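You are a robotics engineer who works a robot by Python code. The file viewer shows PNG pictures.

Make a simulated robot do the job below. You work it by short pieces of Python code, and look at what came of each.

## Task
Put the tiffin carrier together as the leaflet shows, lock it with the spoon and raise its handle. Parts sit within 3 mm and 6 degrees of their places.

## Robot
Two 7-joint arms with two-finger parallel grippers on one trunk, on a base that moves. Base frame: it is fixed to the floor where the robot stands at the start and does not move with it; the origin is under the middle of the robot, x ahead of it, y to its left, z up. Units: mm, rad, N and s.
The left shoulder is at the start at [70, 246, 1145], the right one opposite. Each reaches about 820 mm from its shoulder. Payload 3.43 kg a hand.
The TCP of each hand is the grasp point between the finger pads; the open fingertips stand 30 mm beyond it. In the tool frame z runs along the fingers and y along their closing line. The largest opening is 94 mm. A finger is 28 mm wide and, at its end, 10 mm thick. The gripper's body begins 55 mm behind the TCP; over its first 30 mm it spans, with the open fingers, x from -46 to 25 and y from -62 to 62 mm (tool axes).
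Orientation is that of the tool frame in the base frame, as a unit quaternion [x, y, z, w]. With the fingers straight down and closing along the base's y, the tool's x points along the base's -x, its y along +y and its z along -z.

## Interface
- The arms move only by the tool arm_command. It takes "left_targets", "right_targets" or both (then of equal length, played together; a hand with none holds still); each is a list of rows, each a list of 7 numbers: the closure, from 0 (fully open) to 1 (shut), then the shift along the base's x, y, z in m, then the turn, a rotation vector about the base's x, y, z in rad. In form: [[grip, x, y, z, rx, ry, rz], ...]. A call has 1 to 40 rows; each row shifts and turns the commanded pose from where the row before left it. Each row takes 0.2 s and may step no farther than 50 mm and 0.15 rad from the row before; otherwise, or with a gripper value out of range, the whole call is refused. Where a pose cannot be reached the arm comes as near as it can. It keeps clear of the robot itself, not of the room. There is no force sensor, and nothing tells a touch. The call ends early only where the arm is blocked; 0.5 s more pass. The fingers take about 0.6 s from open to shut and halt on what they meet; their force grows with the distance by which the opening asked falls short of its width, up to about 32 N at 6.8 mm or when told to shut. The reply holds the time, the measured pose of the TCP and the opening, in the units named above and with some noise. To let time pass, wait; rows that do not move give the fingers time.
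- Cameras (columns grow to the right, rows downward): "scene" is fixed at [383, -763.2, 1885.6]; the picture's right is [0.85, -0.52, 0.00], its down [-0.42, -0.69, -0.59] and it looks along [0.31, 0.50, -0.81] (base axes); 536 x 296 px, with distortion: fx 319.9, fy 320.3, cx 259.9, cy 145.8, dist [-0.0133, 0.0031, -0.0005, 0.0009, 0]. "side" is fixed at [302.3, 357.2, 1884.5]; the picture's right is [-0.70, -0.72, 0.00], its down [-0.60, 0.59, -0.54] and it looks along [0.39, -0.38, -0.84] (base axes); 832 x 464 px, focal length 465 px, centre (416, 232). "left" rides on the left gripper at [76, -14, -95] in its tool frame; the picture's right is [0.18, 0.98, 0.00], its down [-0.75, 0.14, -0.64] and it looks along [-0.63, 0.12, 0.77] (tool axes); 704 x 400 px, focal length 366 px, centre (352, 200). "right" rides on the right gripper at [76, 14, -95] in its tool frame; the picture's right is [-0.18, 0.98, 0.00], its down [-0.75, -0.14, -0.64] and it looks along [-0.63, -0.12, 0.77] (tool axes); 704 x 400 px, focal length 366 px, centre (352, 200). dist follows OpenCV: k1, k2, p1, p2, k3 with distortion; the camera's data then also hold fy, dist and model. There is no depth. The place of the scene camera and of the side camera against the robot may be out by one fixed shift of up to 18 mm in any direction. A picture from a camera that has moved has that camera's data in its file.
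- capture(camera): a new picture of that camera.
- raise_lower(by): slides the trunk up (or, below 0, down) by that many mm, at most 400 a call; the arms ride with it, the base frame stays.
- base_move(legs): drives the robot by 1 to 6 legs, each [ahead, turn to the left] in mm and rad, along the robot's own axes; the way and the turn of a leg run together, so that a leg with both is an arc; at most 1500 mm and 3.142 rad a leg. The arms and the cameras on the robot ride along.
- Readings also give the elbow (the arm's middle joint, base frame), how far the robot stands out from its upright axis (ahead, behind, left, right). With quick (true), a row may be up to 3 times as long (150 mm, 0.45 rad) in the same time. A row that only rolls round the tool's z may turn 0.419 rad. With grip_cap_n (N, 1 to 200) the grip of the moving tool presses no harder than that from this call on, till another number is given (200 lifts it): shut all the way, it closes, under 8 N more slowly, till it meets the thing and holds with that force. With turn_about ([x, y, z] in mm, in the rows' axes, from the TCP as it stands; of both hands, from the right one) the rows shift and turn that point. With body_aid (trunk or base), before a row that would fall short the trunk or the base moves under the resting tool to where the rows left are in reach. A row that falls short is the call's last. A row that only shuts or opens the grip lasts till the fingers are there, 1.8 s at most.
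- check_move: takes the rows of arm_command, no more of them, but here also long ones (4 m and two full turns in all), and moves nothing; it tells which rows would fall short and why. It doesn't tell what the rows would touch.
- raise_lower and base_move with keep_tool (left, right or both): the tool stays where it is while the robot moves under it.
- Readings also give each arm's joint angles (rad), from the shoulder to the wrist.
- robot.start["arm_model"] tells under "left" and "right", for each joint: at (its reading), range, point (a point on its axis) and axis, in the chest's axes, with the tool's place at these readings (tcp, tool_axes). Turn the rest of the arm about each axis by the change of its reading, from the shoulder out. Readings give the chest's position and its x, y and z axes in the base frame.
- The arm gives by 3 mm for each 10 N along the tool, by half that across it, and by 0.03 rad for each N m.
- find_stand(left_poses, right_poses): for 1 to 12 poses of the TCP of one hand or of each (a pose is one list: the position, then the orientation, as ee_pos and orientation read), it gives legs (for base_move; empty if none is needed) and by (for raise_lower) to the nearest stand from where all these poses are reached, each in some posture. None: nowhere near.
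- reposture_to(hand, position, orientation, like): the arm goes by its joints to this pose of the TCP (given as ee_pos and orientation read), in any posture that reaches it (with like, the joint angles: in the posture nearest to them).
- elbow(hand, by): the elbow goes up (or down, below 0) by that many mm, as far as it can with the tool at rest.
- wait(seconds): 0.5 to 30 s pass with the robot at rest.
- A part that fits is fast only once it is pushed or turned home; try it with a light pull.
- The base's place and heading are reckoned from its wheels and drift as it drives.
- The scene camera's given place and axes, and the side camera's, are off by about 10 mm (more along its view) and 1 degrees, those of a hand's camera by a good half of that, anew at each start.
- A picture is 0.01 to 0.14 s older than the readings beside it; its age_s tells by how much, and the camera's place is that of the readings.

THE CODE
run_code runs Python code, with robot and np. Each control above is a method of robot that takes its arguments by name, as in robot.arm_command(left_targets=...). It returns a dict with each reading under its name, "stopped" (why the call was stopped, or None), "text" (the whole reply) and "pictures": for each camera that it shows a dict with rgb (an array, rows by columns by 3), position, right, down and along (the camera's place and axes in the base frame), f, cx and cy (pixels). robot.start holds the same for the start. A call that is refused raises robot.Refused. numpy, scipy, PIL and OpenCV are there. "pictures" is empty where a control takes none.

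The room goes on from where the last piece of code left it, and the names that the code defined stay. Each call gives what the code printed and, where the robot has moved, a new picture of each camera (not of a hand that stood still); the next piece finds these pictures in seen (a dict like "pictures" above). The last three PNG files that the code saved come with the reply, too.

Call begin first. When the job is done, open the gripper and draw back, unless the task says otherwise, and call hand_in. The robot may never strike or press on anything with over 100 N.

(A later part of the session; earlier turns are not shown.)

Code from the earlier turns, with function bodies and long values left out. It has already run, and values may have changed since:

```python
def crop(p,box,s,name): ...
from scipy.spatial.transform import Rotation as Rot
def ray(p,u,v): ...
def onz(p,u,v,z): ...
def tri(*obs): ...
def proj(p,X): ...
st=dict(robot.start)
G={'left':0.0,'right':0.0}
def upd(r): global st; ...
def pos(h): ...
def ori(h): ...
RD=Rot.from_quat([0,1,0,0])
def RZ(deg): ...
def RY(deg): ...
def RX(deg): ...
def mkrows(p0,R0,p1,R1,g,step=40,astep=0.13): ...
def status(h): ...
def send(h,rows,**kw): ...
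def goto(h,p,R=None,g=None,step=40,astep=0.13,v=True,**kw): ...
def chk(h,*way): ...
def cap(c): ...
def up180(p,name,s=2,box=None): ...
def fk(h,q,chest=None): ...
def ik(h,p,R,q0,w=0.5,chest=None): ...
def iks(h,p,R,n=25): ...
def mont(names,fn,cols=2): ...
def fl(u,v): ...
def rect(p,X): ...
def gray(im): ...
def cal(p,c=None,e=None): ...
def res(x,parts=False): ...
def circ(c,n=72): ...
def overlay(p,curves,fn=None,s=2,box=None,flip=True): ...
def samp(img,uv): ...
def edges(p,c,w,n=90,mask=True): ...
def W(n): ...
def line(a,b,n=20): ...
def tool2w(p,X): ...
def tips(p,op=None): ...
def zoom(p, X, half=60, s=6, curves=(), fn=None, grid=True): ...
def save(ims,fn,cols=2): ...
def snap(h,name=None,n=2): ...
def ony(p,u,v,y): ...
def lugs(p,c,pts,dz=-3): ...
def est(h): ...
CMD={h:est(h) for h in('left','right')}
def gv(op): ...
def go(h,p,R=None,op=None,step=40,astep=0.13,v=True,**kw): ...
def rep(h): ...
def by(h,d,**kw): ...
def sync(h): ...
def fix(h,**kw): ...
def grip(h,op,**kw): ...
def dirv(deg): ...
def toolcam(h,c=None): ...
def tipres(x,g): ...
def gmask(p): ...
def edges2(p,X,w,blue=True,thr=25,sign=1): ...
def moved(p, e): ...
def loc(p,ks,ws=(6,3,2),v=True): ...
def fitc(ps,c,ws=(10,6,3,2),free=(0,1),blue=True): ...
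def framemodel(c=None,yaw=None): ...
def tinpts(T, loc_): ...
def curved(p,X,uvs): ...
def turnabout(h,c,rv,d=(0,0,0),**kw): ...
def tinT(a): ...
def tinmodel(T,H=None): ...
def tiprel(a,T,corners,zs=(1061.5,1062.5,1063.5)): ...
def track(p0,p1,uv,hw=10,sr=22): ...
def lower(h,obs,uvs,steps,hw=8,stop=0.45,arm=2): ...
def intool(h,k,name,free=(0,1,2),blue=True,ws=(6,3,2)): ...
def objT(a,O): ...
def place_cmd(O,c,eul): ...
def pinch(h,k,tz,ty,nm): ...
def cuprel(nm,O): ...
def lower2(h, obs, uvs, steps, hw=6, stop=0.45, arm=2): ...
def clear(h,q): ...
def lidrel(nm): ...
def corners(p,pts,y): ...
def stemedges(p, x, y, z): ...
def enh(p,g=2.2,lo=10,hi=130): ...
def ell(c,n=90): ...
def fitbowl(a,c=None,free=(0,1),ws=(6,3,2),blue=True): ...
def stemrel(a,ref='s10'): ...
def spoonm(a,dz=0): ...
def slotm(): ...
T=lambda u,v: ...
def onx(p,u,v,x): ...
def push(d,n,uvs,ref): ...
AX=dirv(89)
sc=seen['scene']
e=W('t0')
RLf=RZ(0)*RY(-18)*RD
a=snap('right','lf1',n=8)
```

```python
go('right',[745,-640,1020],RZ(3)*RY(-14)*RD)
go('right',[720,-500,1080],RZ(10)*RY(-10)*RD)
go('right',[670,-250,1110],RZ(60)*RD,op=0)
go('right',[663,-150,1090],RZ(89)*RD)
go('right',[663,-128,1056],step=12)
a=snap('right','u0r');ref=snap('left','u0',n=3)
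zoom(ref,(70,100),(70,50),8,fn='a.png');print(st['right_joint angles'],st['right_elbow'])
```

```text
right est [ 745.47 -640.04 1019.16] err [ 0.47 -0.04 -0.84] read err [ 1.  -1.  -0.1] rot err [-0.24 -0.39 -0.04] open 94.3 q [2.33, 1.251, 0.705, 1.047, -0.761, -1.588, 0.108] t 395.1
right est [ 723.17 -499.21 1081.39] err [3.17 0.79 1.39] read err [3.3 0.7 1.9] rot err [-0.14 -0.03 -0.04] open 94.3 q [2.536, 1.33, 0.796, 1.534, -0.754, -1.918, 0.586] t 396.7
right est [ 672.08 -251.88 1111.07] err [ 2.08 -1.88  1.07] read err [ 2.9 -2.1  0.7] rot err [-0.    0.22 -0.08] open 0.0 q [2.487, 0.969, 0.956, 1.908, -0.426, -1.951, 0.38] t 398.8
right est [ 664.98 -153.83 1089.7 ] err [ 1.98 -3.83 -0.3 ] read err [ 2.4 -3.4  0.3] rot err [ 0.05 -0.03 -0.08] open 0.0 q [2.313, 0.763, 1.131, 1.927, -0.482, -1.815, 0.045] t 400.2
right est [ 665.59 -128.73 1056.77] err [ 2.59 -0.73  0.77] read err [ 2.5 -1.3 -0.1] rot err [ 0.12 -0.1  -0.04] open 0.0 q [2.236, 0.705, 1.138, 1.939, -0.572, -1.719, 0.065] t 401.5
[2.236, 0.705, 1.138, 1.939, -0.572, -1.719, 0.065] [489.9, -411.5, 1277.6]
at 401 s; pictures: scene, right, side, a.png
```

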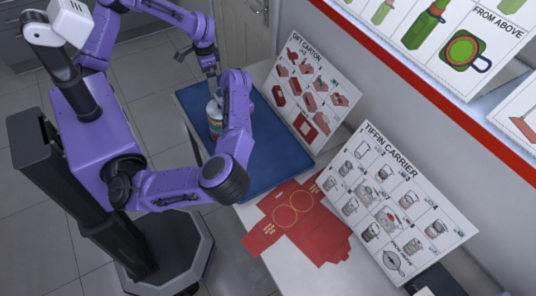

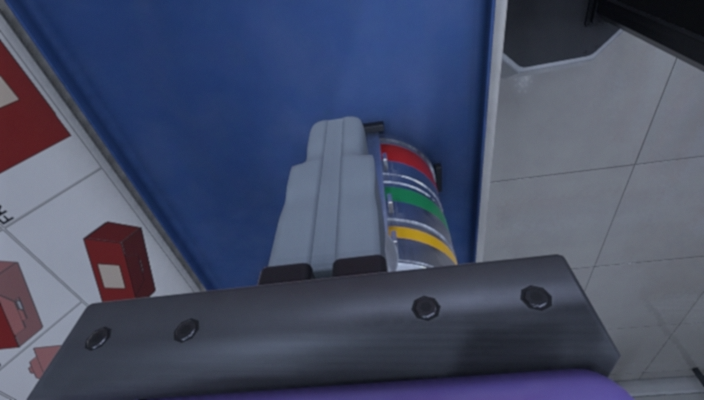

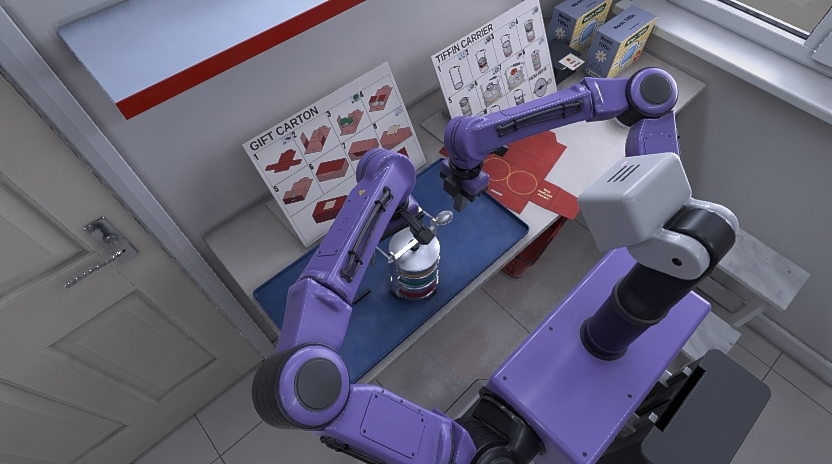

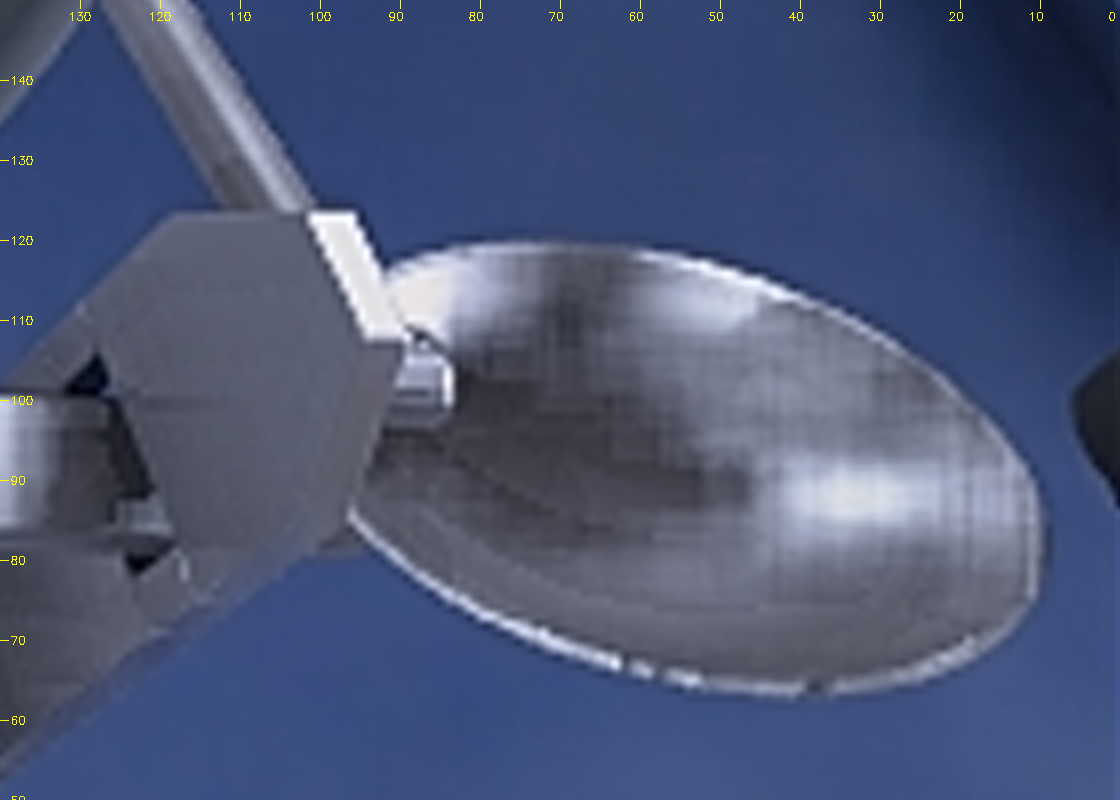

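```python
def tipout(p):
    g=p['rgb'][95:100].astype(float).mean(0);r=g[:,0]/g[:,2]
    def edge(prof,lo,hi,thr):
        for u in range(hi,lo,-1):
            if prof[u-1]>=thr>prof[u]: return u-1+(prof[u-1]-thr)/(prof[u-1]-prof[u])
    ut=edge(g[:,0],362,400,(g[398:402,0].mean()+14))
    g2=p['rgb'][118:124].astype(float).mean(0);uo=edge(g2[:,0],354,362,140)
    t=onz(p,ut,97,1034.3);o=onz(p,uo,121,1061.1);return round(ut,1),round(uo,1),round(t[1]-o[1],2)
print(tipout(ref))
go('right',[661.5,-117,1056],step=4)
for k in range(10):
    p=snap('left');r=tipout(p);print(CMD['right'][0].round(1),pos('right'),r)
    if r[2]>15.6: break
    by('right',AX*(2 if r[2]<13.5 else 1),step=2,v=False)
save([zoom(p,[666,80,1042],(50,30),8),zoom(p,(70,100),(50,30),8)],'a.png',2)
```

```text
(np.float64(377.0), np.float64(357.6), np.float64(10.46))
right est [ 664.18 -116.99 1055.96] err [ 2.68  0.01 -0.04] read err [3.4 1.  0. ] rot err [ 0.06 -0.09 -0.02] open 0.0 q [2.234, 0.672, 1.143, 1.93, -0.571, -1.703, 0.077] t 402.5
[ 661.5 -117.  1056. ] [ 664.9 -116.  1056. ] (np.float64(376.8), np.float64(357.5), np.float64(10.36))
[ 661.5 -115.  1056. ] [ 665.1 -115.7 1056.4] (np.float64(377.6), np.float64(357.8), np.float64(10.64))
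[ 661.6 -113.  1056. ] [ 664.5 -113.9 1056.4] (np.float64(377.1), np.float64(357.6), np.float64(10.5))
[ 661.6 -111.  1056. ] [ 664.6 -111.7 1056. ] (np.float64(376.8), np.float64(357.5), np.float64(10.37))
[ 661.6 -109.  1056. ] [ 664.3 -110.7 1056.1] (np.float64(381.2), np.float64(357.6), np.float64(12.61))
[ 661.7 -107.  1056. ] [ 664.2 -108.1 1055.9] (np.float64(383.8), np.float64(357.5), np.float64(13.98))
[ 661.7 -106.  1056. ] [ 664.5 -108.4 1057.1] (np.float64(386.4), np.float64(357.6), np.float64(15.32))
[ 661.7 -105.  1056. ] [ 664.6 -108.3 1057. ] (np.float64(386.7), np.float64(357.7), np.float64(15.38))
[ 661.7 -104.  1056. ] [ 664.3 -106.7 1056.1] (np.float64(388.7), np.float64(357.8), np.float64(16.4))
at 407 s; pictures: scene, right, side, a.png
```

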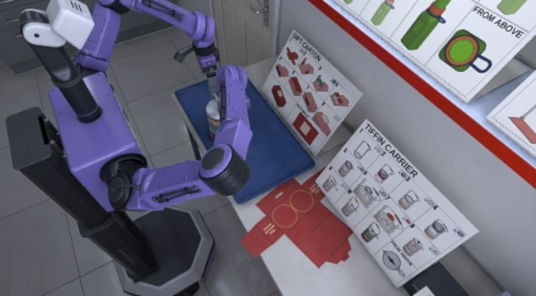

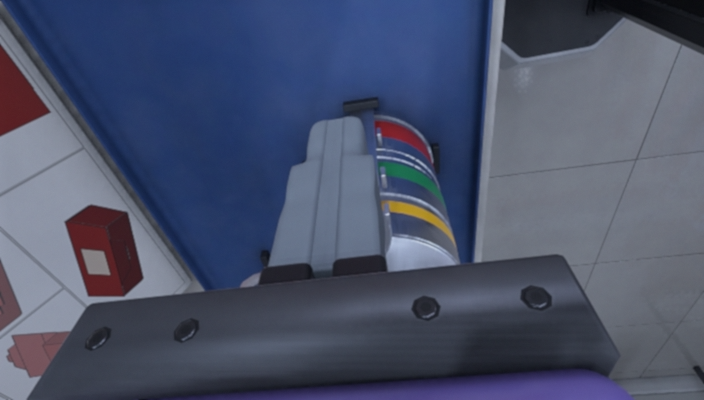

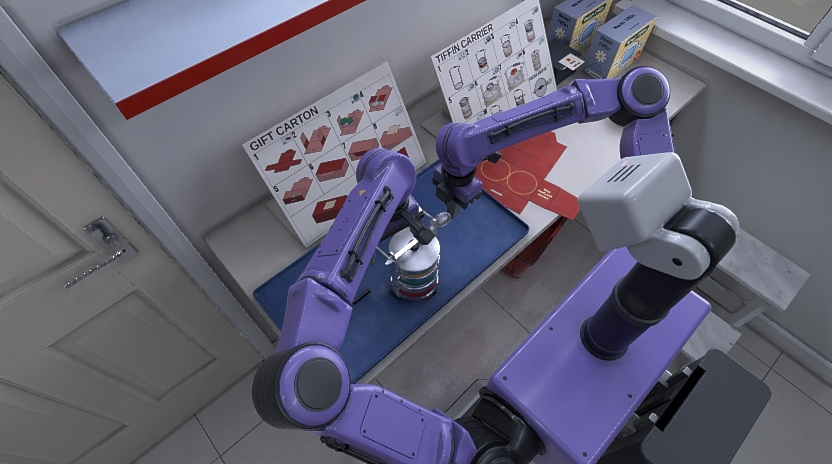

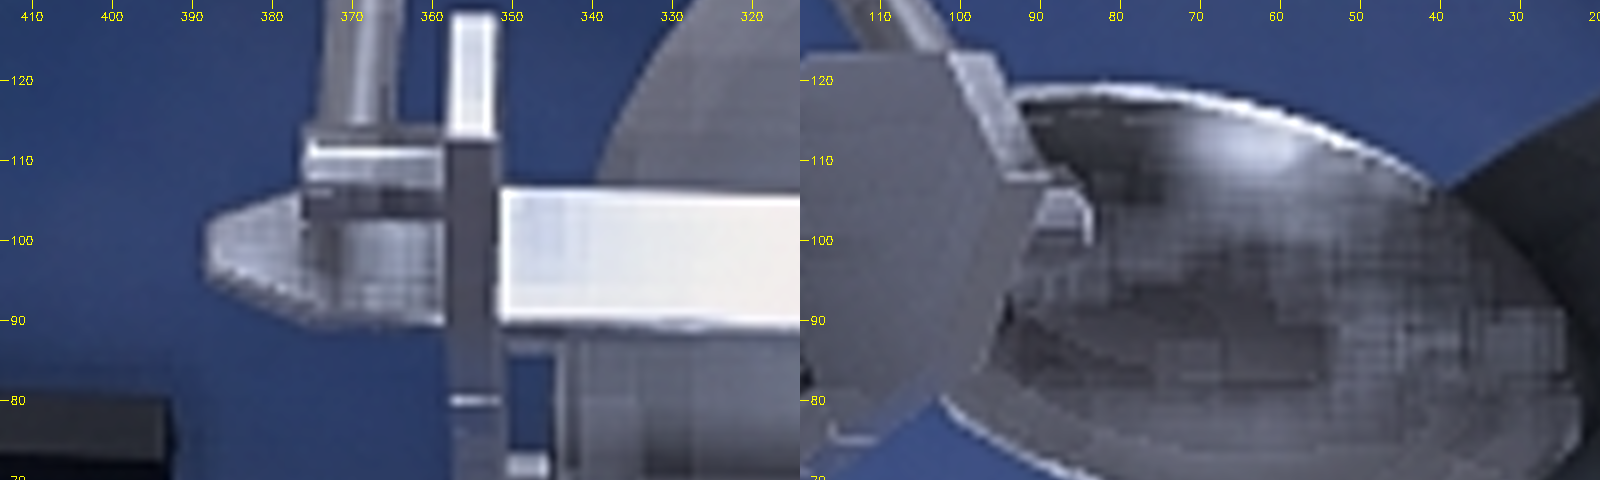

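```python
by('right',[0,-15,0],step=5)
go('right',[663,-150,1100],step=20)
go('right',[690,-150,1125],RZ(88)*RY(-32)*RD,op=94)
PC=np.array([665.8,15.3,1049.3]);UA=dirv(88.55);EX=dirv(-1.45);EZ=np.array([0,0,1.])
def hpose(phi,sg=1,tilt=0,rad=77,yo=30):
    f=np.radians(phi);r=np.cos(f)*EX+np.sin(f)*EZ
    z=-UA*np.cos(np.radians(tilt))-r*np.sin(np.radians(tilt));x=sg*(r*np.cos(np.radians(tilt))-UA*np.sin(np.radians(tilt)))
    return PC+rad*r+yo*UA,Rot.from_matrix(np.array([x,np.cross(z,x),z]).T)
print([ (j['range']) for j in robot.start['arm_model']['left']['joints']] if 'joints' in robot.start['arm_model']['left'] else robot.start['arm_model']['left'])
a=snap('right','v0',n=3);print(tipout(snap('left')))
```

```text
right est [ 664.69 -120.35 1055.97] err [ 2.96 -1.35 -0.03] read err [ 3.17 -0.9  -0.3 ] rot err [ 0.14 -0.1  -0.03] open 0.0 q [2.225, 0.682, 1.148, 1.934, -0.578, -1.709, 0.079] t 408.4
right est [ 666.72 -152.13 1101.36] err [ 3.72 -2.13  1.36] read err [ 2.9 -1.3  1.8] rot err [ 0.12 -0.14 -0.02] open 0.0 q [2.334, 0.752, 1.134, 1.904, -0.447, -1.836, 0.044] t 409.7
right est [ 692.15 -151.06 1125.15] err [ 2.15 -1.06  0.15] read err [ 3.4 -0.8  0.3] rot err [ 0.13 -0.04 -0.11] open 93.9 q [2.152, 1.021, 1.292, 1.868, -0.412, -1.511, -0.297] t 411.4
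{'at': [2.34241, 0.89029, 1.70431, 2.23664, 1.61408, 2.25793, -2.46807], 'range': [[-1.15192, 2.96706], [-0.40143, 2.56563], [-2.56563, 2.56563], [0.03491, 2.51327], [-2.86234, 2.86234], [-2.86234, 2.86234], [-3.00197, 3.00197]], 'point': [[69.9, 177.0, 0.1], [69.9, 246.3, 0.1], [109.1, 313.8, 38.2], [214.1, 452.8, 145.9], [241.9, 355.6, 191.9], [260.7, 134.9, 243.4], [260.7, 134.8, 188.4]], 'axis': [[0.0, -1.0, 0.0], [-0.6973, 0.0, 0.7168], [-0.451, -0.7773, -0.4387], [0.7652, -0.0837, -0.6383], [-0.0827, 0.9705, -0.2264], [0.5396, 0.6778, 0.4993], [0.0002, 0.0011, 1.0]], 'slides': [False, False, False, False, False, False, False], 'tcp': [260.6, 134.7, 53.4], 'tool_axes': [[-1.0, -0.0009, 0.0002], [-0.0008, 1.0, -0.0011], [-0.0002, -0.0011, -1.0]]}
(np.float64(388.9), np.float64(357.5), np.float64(16.59))
at 411 s; pictures: scene, right, side
```

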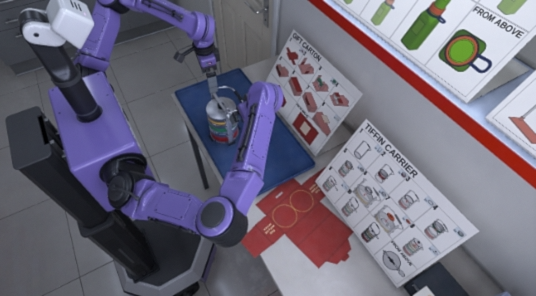

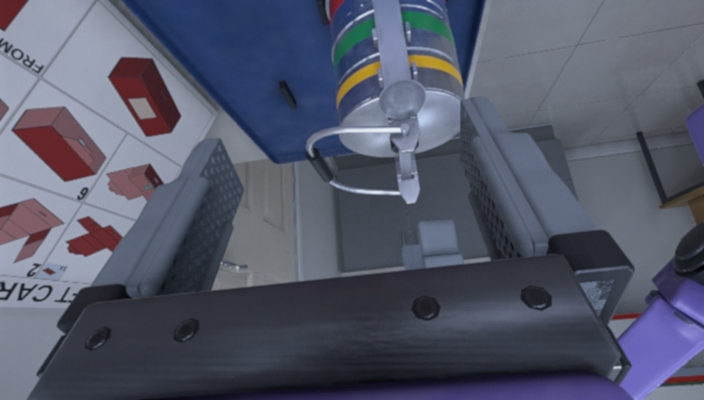

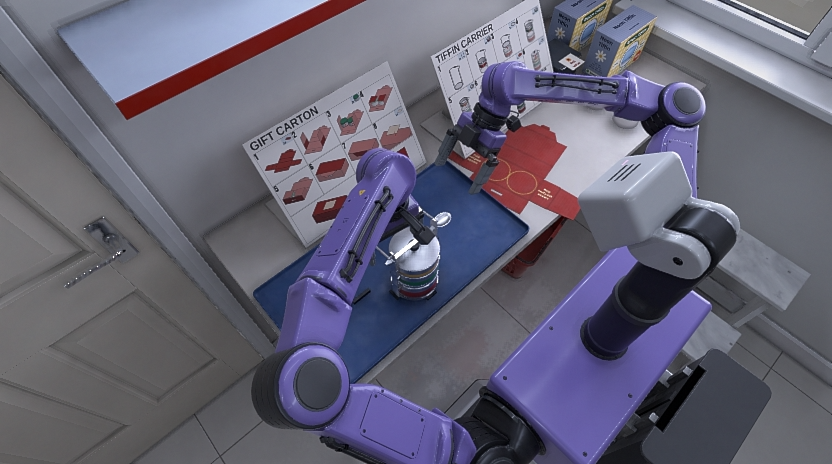

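```python
q0=np.array(st['left_joint angles'])
from scipy.spatial.transform import Slerp
def simpath(h,q,way,n=8,v=True):
    p0,R0=fk(h,q)[:2]
    for p,R in way:
        sl=Slerp([0,1],Rot.concatenate([R0,R]))
        for s in np.linspace(0,1,n+1)[1:]: q,e=ik(h,p0+(np.array(p)-p0)*s,sl(s),q)
        p0,R0=np.array(p),R
        if v: print(np.round(p),q.round(2),round(e,1),'elbow',fk(h,q)[2][3].round(),'wrist',fk(h,q)[2][5].round())
    return q
for sg in (-1,1):
    print(sg)
    pre=[([700,220,1100],RZ(-10)*RD)] if sg<0 else [([700,220,1100],RZ(-90)*RD),([700,220,1100],RZ(-178)*RD)]
    simpath('left',q0,pre+[hpose(-9,sg,yo=130),hpose(-9,sg),hpose(20,sg),hpose(55,sg),hpose(90,sg),hpose(90,sg,yo=110)])
```

```text
-1
[ 700  220 1100] [ 2.34  0.85  1.05  1.81 -0.47 -1.89  1.25] 0.0 elbow [ 453.  447. 1281.] wrist [ 700.  220. 1290.]
[ 745.  143. 1037.] [ 1.47  1.04  1.41  1.6   0.43 -1.23  0.21] 0.0 elbow [ 461.  482. 1122.] wrist [ 750.  333. 1037.]
[ 743.   43. 1037.] [ 1.46  0.86  1.42  1.65  0.38 -0.95  0.09] 0.0 elbow [ 501.  447. 1116.] wrist [ 748.  233. 1037.]
[ 739.   43. 1076.] [ 1.45  0.89  1.53  1.7   0.27 -0.92 -0.28] 0.0 elbow [ 494.  454. 1119.] wrist [ 744.  233. 1076.]
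[ 711.   44. 1112.] [ 1.41  0.97  1.68  1.85  0.13 -0.85 -0.74] 0.0 elbow [ 476.  470. 1117.] wrist [ 716.  234. 1112.]
[ 667.   45. 1126.] [ 1.3   1.07  1.82  2.04  0.   -0.77 -1.26] 0.0 elbow [ 451.  488. 1107.] wrist [ 671.  235. 1126.]
[ 669.  125. 1126.] [ 1.26  1.26  1.87  2.    0.16 -1.02 -1.25] 0.0 elbow [ 403.  514. 1117.] wrist [ 673.  315. 1126.]
1
[ 700  220 1100] [ 2.04  0.92  1.42  1.81 -0.51 -2.13  0.06] 0.0 elbow [ 471.  459. 1231.] wrist [ 700.  220. 1290.]
[ 700  220 1100] [ 1.75  0.91  1.77  1.81 -0.48 -2.39 -1.27] 0.0 elbow [ 487.  458. 1185.] wrist [ 700.  220. 1290.]
[ 745.  143. 1037.] [ 0.77  0.92  2.34  1.6  -0.12 -1.32 -2.52] 0.0 elbow [ 441.  464. 1020.] wrist [ 750.  333. 1037.]
[ 743.   43. 1037.] [ 0.84  0.74  2.24  1.65 -0.33 -1.07 -2.52] 0.0 elbow [ 474.  425. 1004.] wrist [ 747.  233. 1037.]
[ 739.   43. 1076.] [ 0.82  0.71  2.36  1.7  -0.44 -1.1  -2.86] 0.0 elbow [ 475.  421. 1000.] wrist [ 744.  233. 1076.]
[ 711.   44. 1112.] [ 0.76  0.64  2.57  1.87 -0.74 -1.17 -3.  ] 37.1 elbow [477. 406. 986.] wrist [ 710.  220. 1142.]
[ 667.   45. 1126.] [ 0.76  0.69  2.57  2.26 -1.28 -0.98 -3.  ] 109.5 elbow [471. 418. 992.] wrist [ 604.  181. 1190.]
[ 669.  125. 1126.] [ 0.85  0.91  2.57  2.27 -1.13 -0.92 -3.  ] 150.7 elbow [ 450.  466. 1037.] wrist [ 602.  221. 1210.]
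at 411 s; pictures: none, as the robot has not moved
```

```python
def handlem(phi,rad=74.4):
    f=np.radians(phi);r=np.cos(f)*EX+np.sin(f)*EZ;o=[]
    for s_ in(1,-1):
        o.append(line(PC+s_*66.5*UA,PC+s_*66.5*UA+35*r,8))
        o.append(line(PC+s_*26*UA+rad*r,PC+rad*r,8))
    return o
chk('left',([700,220,1130],RZ(-10)*RD),hpose(-9,-1,rad=80,yo=130),hpose(-9,-1,rad=80,yo=36),hpose(40,-1,rad=80,yo=36),hpose(92,-1,rad=80,yo=36),hpose(92,-1,rad=80,yo=120))
go('left',[700,220,1130],RZ(-10)*RD,op=26)
go('left',*hpose(-9,-1,rad=80,yo=150),astep=.1)
go('left',*hpose(-9,-1,rad=80,yo=115),step=15)
a=snap('right','v1',n=3);b=snap('left','v1l',n=3)
zoom(a,(360,170),(90,60),7,handlem(-9)+tips(b),fn='a.png');zoom(b,(352,170),(200,130),3,handlem(-9),fn='b.png');
```

```text
every row is in reach
left est [ 699.98  220.91 1130.76] err [-0.02  0.91  0.76] read err [1.  1.  2.4] rot err [-0.33 -0.01 -0.21] open 58.8 q [2.407, 0.82, 1.044, 1.751, -0.377, -1.96, 1.251] t 412.8
left est [ 747.33  164.76 1036.35] err [-1.25  1.51 -0.44] read err [-1.99  0.65  0.71] rot err [ 0.07 -0.16  0.25] open 25.8 q [1.534, 1.066, 1.332, 1.576, 0.48, -1.292, 0.211] t 416.7
left est [ 745.21  128.42 1037.57] err [-2.49  0.15  0.78] read err [-2.6  -1.36  2.91] rot err [ 0.13 -0.19  0.24] open 25.8 q [1.489, 1.023, 1.393, 1.623, 0.424, -1.176, 0.183] t 417.9
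at 418 s; pictures: scene, left, side, a.png, b.png
```

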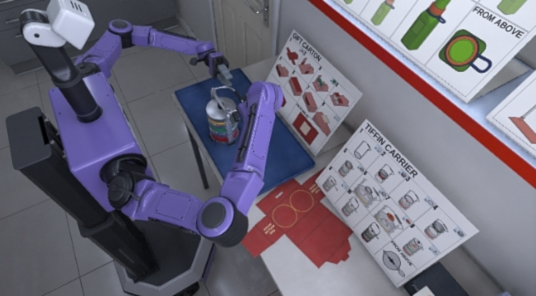

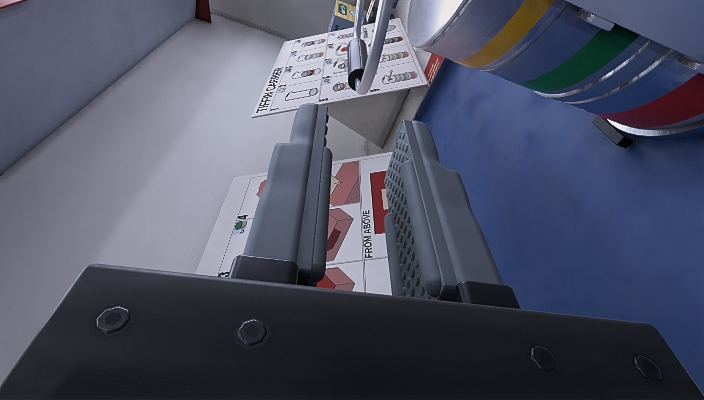

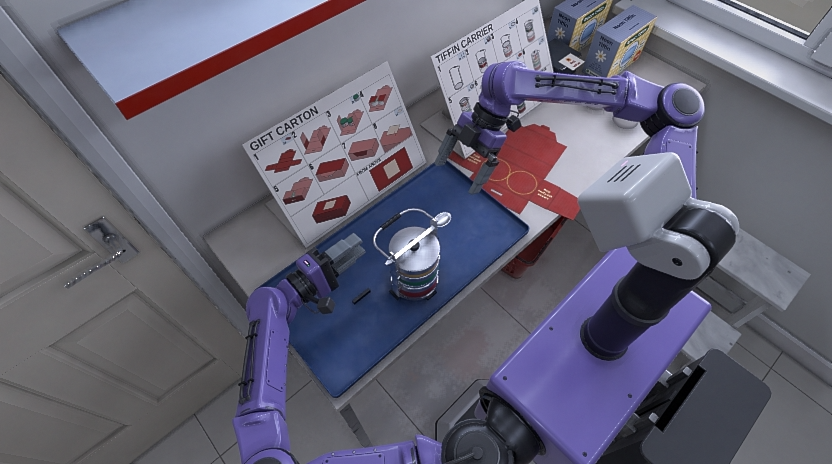

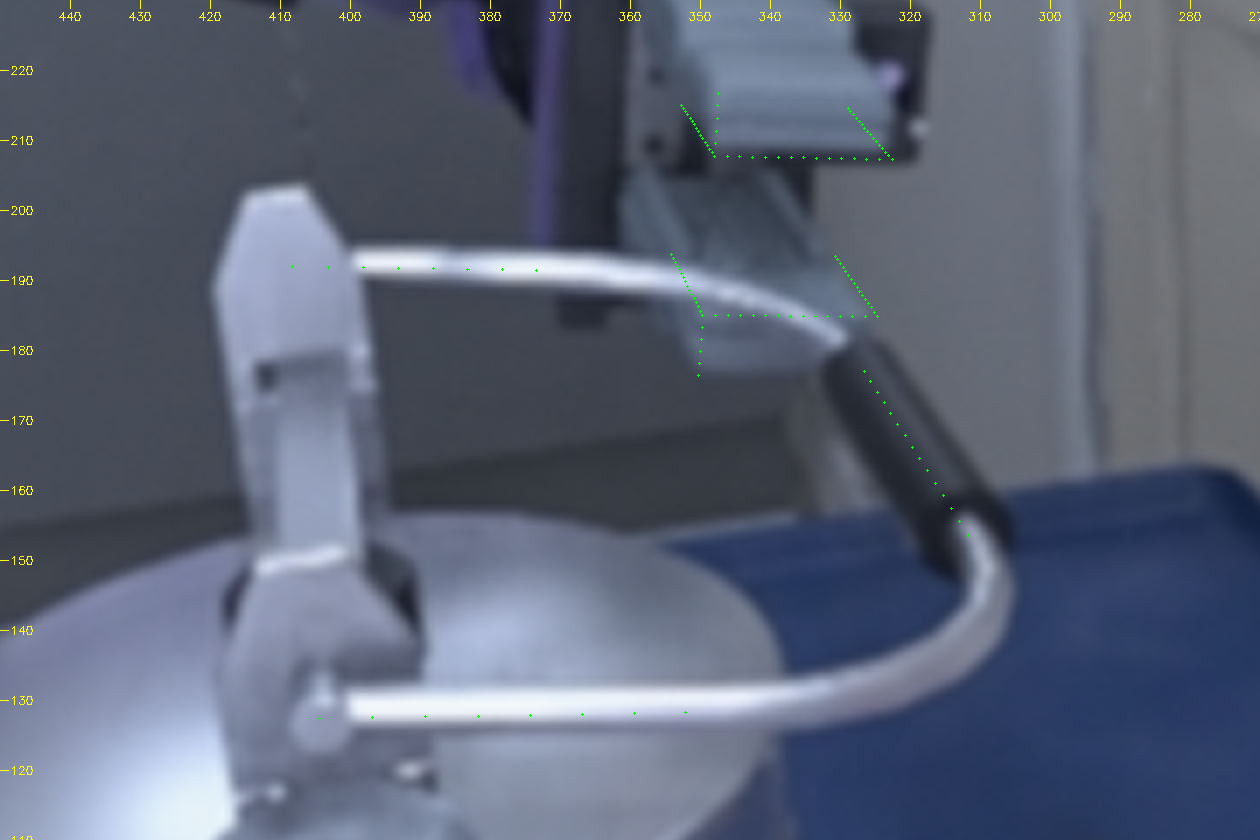

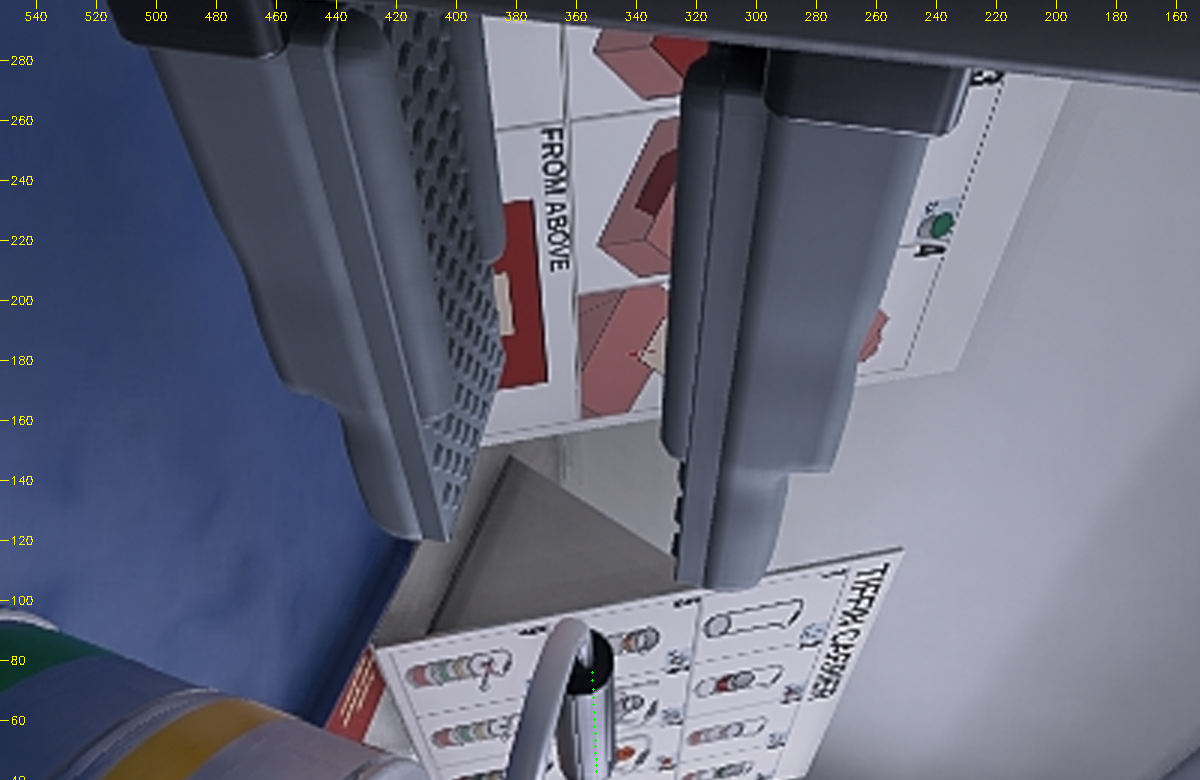

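```python
ref=a
go('left',*hpose(-9,-1,rad=81,yo=66),step=12)
b=snap('left');print('grip in tool',b['R'].inv().apply(hpose(-9,-1,rad=75,yo=26)[0]-b['tcp']))
a=snap('right');print([track(ref,a,uv,6).round(1).tolist() for uv in [(312,153),(410,200)]])
go('left',*hpose(-9,-1,rad=81,yo=36),step=6)
a=snap('right','v2',n=3);b=snap('left','v2l',n=3);print([track(ref,a,uv,6).round(1).tolist() for uv in [(312,153),(410,200)]])
zoom(a,(360,170),(90,60),7,fn='a.png');zoom(b,(370,110),(150,110),4,handlem(-9),fn='b.png');
```

```text
left est [ 746.3    79.79 1038.  ] err [-1.15  0.54  1.37] read err [-1.45  1.25  0.97] rot err [ 0.09 -0.13  0.16] open 25.8 q [1.489, 0.93, 1.391, 1.642, 0.408, -1.044, 0.124] t 419.3
grip in tool [ 4.85  1.3  40.2 ]
[[-0.1, 0.5], [0.0, 0.3]]
left est [ 744.     50.48 1038.65] err [-2.69  1.22  2.02] read err [-3.19  1.04  2.67] rot err [ 0.1  -0.15  0.2 ] open 25.8 q [1.489, 0.873, 1.393, 1.649, 0.403, -0.967, 0.091] t 421.0
[[-0.2, 0.5], [-0.0, 0.3]]
at 421 s; pictures: scene, left, side, a.png, b.png
```

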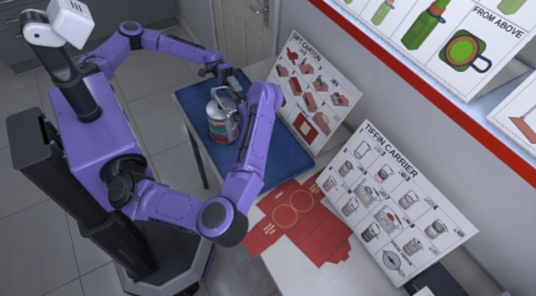

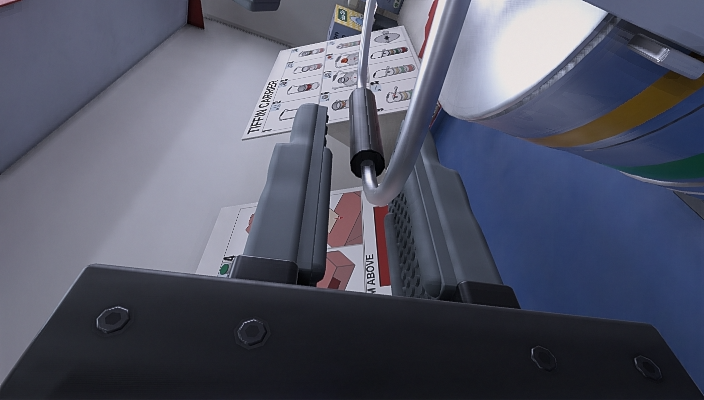

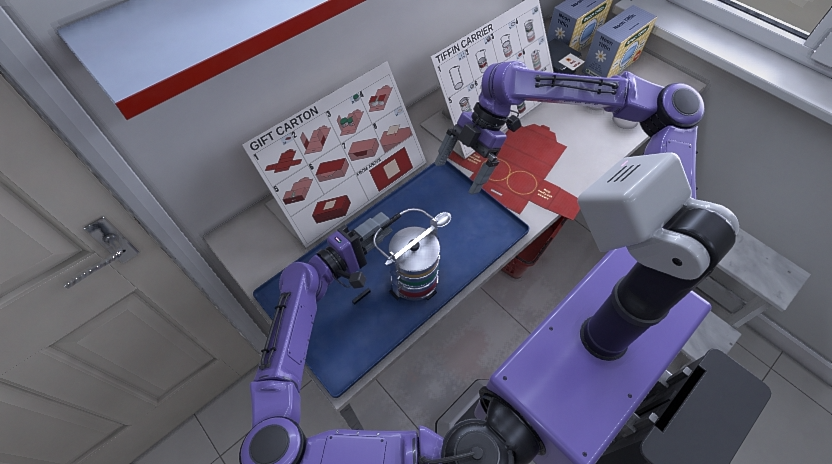

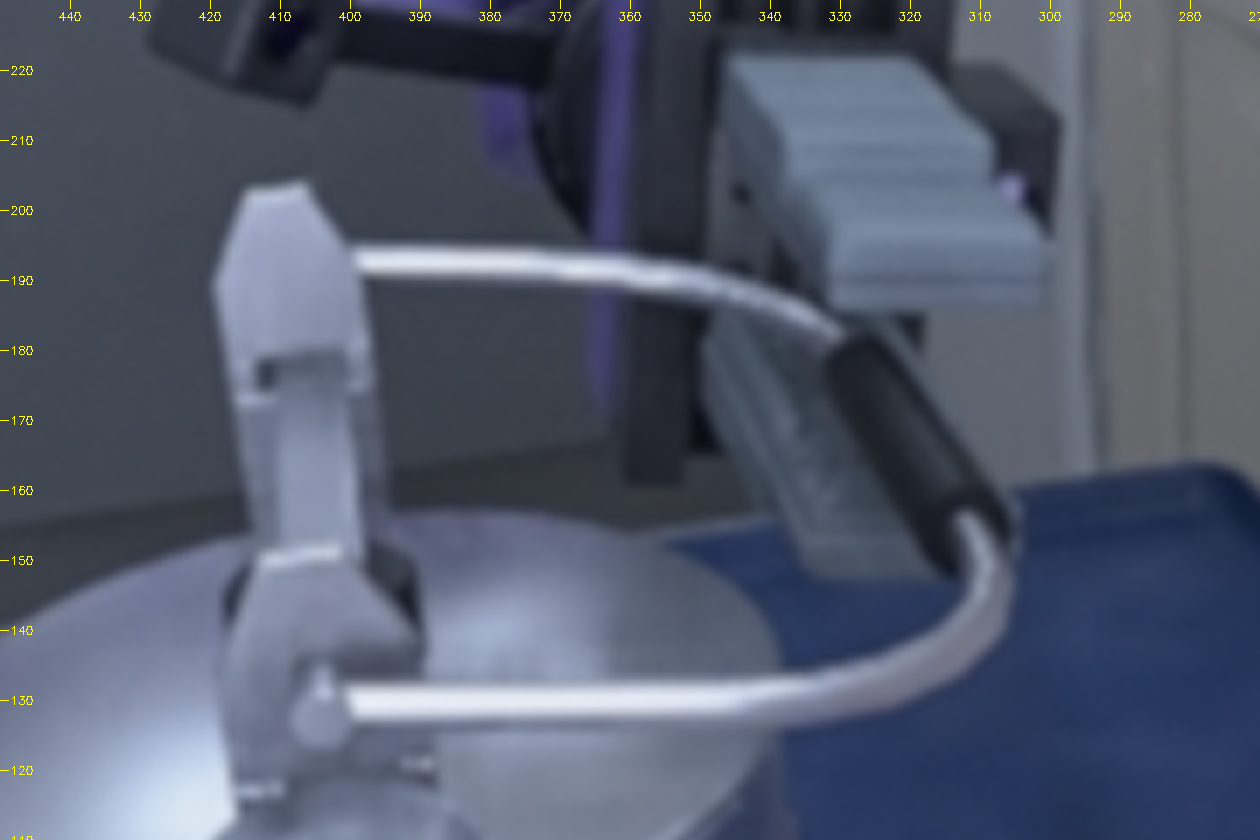

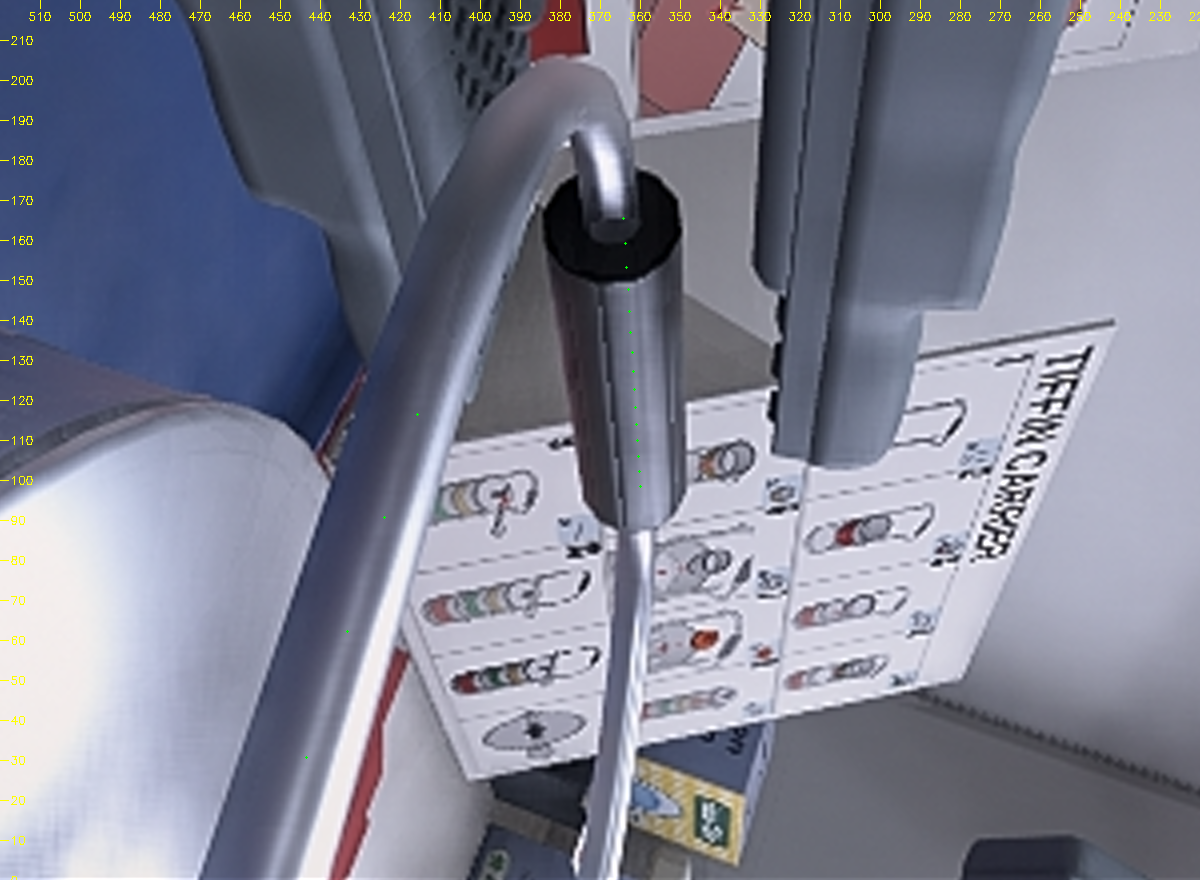

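```python
grip('left',18)
PHI=-9
def sweep(to,d=4,rad=80):
    global PHI
    n=int(np.ceil(abs(to-PHI)/d));rows=[];p0,R0=CMD['left']
    for f in np.linspace(PHI,to,n+1)[1:]:
        p,R=hpose(f,-1,rad=rad,yo=36);rows+=mkrows(p0,R0,p,R,G['left'],40,.13);p0,R0=p,R
    r=send('left',rows);CMD['left']=(p0,R0);PHI=to
    if r['stopped'] or 'out of reach' in r['text']: print(r['text']);raise RuntimeError
    rep('left');a=snap('right');m=np.array([track(ref,a,uv,6) for uv in [(413,190),(403,100),(375,70),(288,95)]]);print(to,m.round(1).tolist());return a,m
for f in (-2,8,26):
    a,m=sweep(f,d=3)
    if np.abs(m[:3]-m[3]).max()>2.5: print('carrier moved');break
b=snap('left')
zoom(a,(360,190),(100,70),6,handlem(PHI),fn='a.png');zoom(b,(370,110),(150,110),3,fn='b.png');
```

```text
left opening 18.1
left est [ 746.98   49.34 1048.05] err [0.35 0.08 1.54] read err [-0.14  0.03  2.09] rot err [0.2  0.15 0.27] open 18.1 q [1.491, 0.873, 1.415, 1.651, 0.38, -0.962, 0.005] t 423.2
-2 [[0.1, 0.1], [-0.0, 0.6], [0.2, 0.4], [-0.9, -1.1]]
left est [ 745.26   50.05 1062.1 ] err [-0.65  0.77  1.66] read err [-0.51  0.42  2.57] rot err [-0.09 -0.26  0.22] open 18.1 q [1.489, 0.887, 1.454, 1.67, 0.351, -0.951, -0.133] t 424.4
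8 [[0.2, 0.2], [0.2, 0.5], [-0.5, 0.5], [-0.8, -1.2]]
left est [ 737.32   49.74 1085.74] err [-1.27  0.28  1.37] read err [-1.59  0.83  2.73] rot err [-0.   -0.08  0.13] open 18.1 q [1.492, 0.918, 1.517, 1.721, 0.288, -0.925, -0.363] t 426.3
26 [[0.2, 0.3], [0.5, 0.2], [0.5, 0.5], [-0.2, 0.4]]
at 426 s; pictures: scene, left, side, a.png, b.png
```

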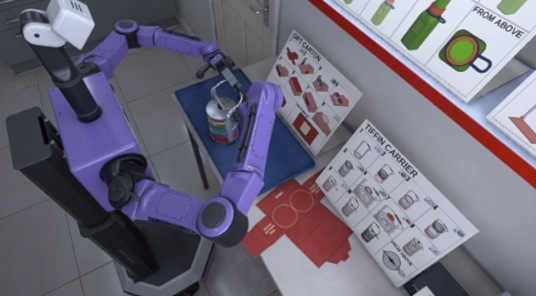

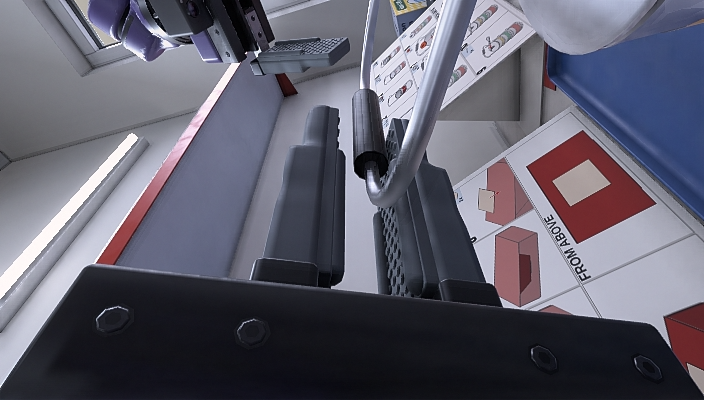

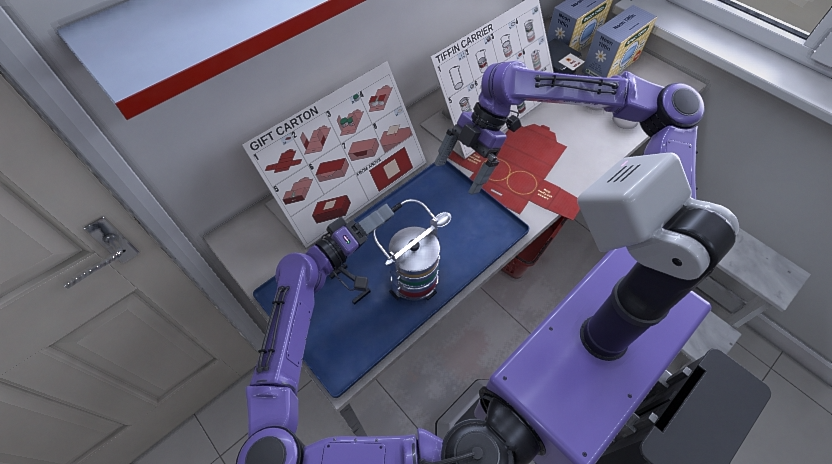

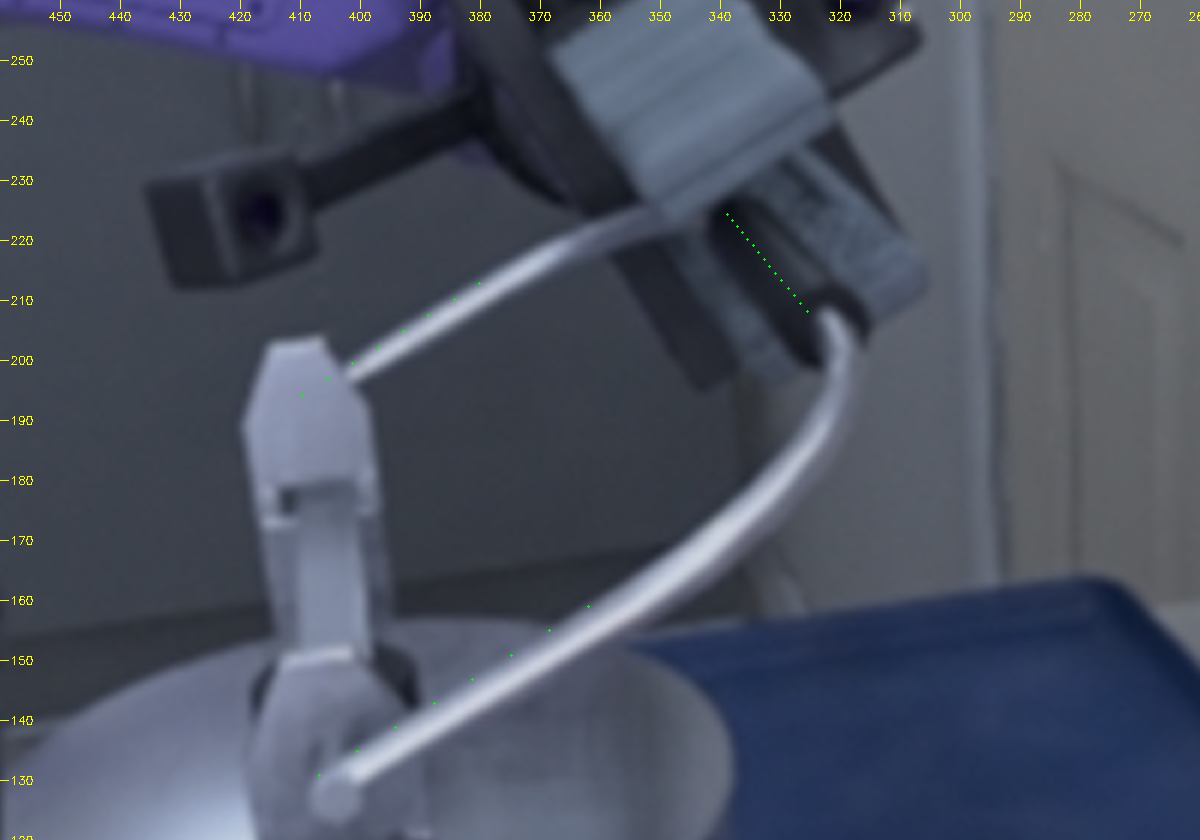

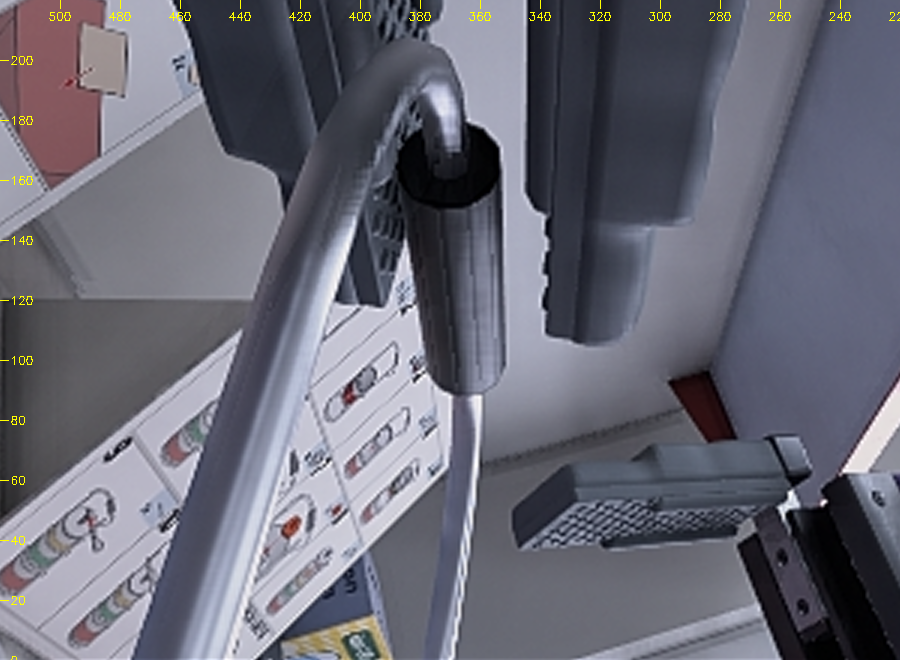

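```python
for f in (42,56,68,80):
    a,m=sweep(f,d=3.5)
    if np.abs(m[:3]-m[3]).max()>2.5: print('carrier moved');break
b=snap('left')
zoom(a,(380,200),(100,80),6,handlem(PHI-2),fn='a.png');zoom(b,(370,110),(150,110),3,fn='b.png');
```

```text
left est [ 726.04   50.78 1104.24] err [-0.1   1.    1.41] read err [0.66 0.92 2.77] rot err [ 0.03 -0.15 -0.23] open 18.1 q [1.485, 0.951, 1.574, 1.777, 0.232, -0.904, -0.576] t 427.8
42 [[0.2, 0.3], [0.9, 0.1], [-0.4, 0.6], [0.8, 2.2]]
left est [ 710.82   50.26 1116.88] err [-0.61  0.1   1.25] read err [0.07 0.04 3.08] rot err [ 0.   -0.11 -0.1 ] open 18.1 q [1.468, 0.991, 1.625, 1.848, 0.183, -0.867, -0.775] t 429.1
56 [[0.2, 0.3], [0.6, 0.3], [0.3, 0.4], [0.2, 0.7]]
left est [ 697.29   51.37 1124.64] err [0.62 0.84 1.17] read err [ 0.53 -0.23  2.83] rot err [-0.21  0.01 -0.04] open 18.1 q [1.442, 1.026, 1.67, 1.911, 0.145, -0.834, -0.955] t 430.3
68 [[0.3, 0.4], [0.4, 0.2], [0.4, 0.4], [0.1, 0.7]]
left est [ 680.19   51.97 1128.83] err [-0.41  1.03  0.75] read err [0.3  1.06 1.72] rot err [-0.11 -0.04  0.17] open 18.1 q [1.414, 1.068, 1.714, 1.983, 0.103, -0.799, -1.136] t 431.6
80 [[0.2, 0.2], [0.2, 0.1], [0.2, 0.3], [0.2, 0.7]]
at 432 s; pictures: scene, left, side, a.png, b.png
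```

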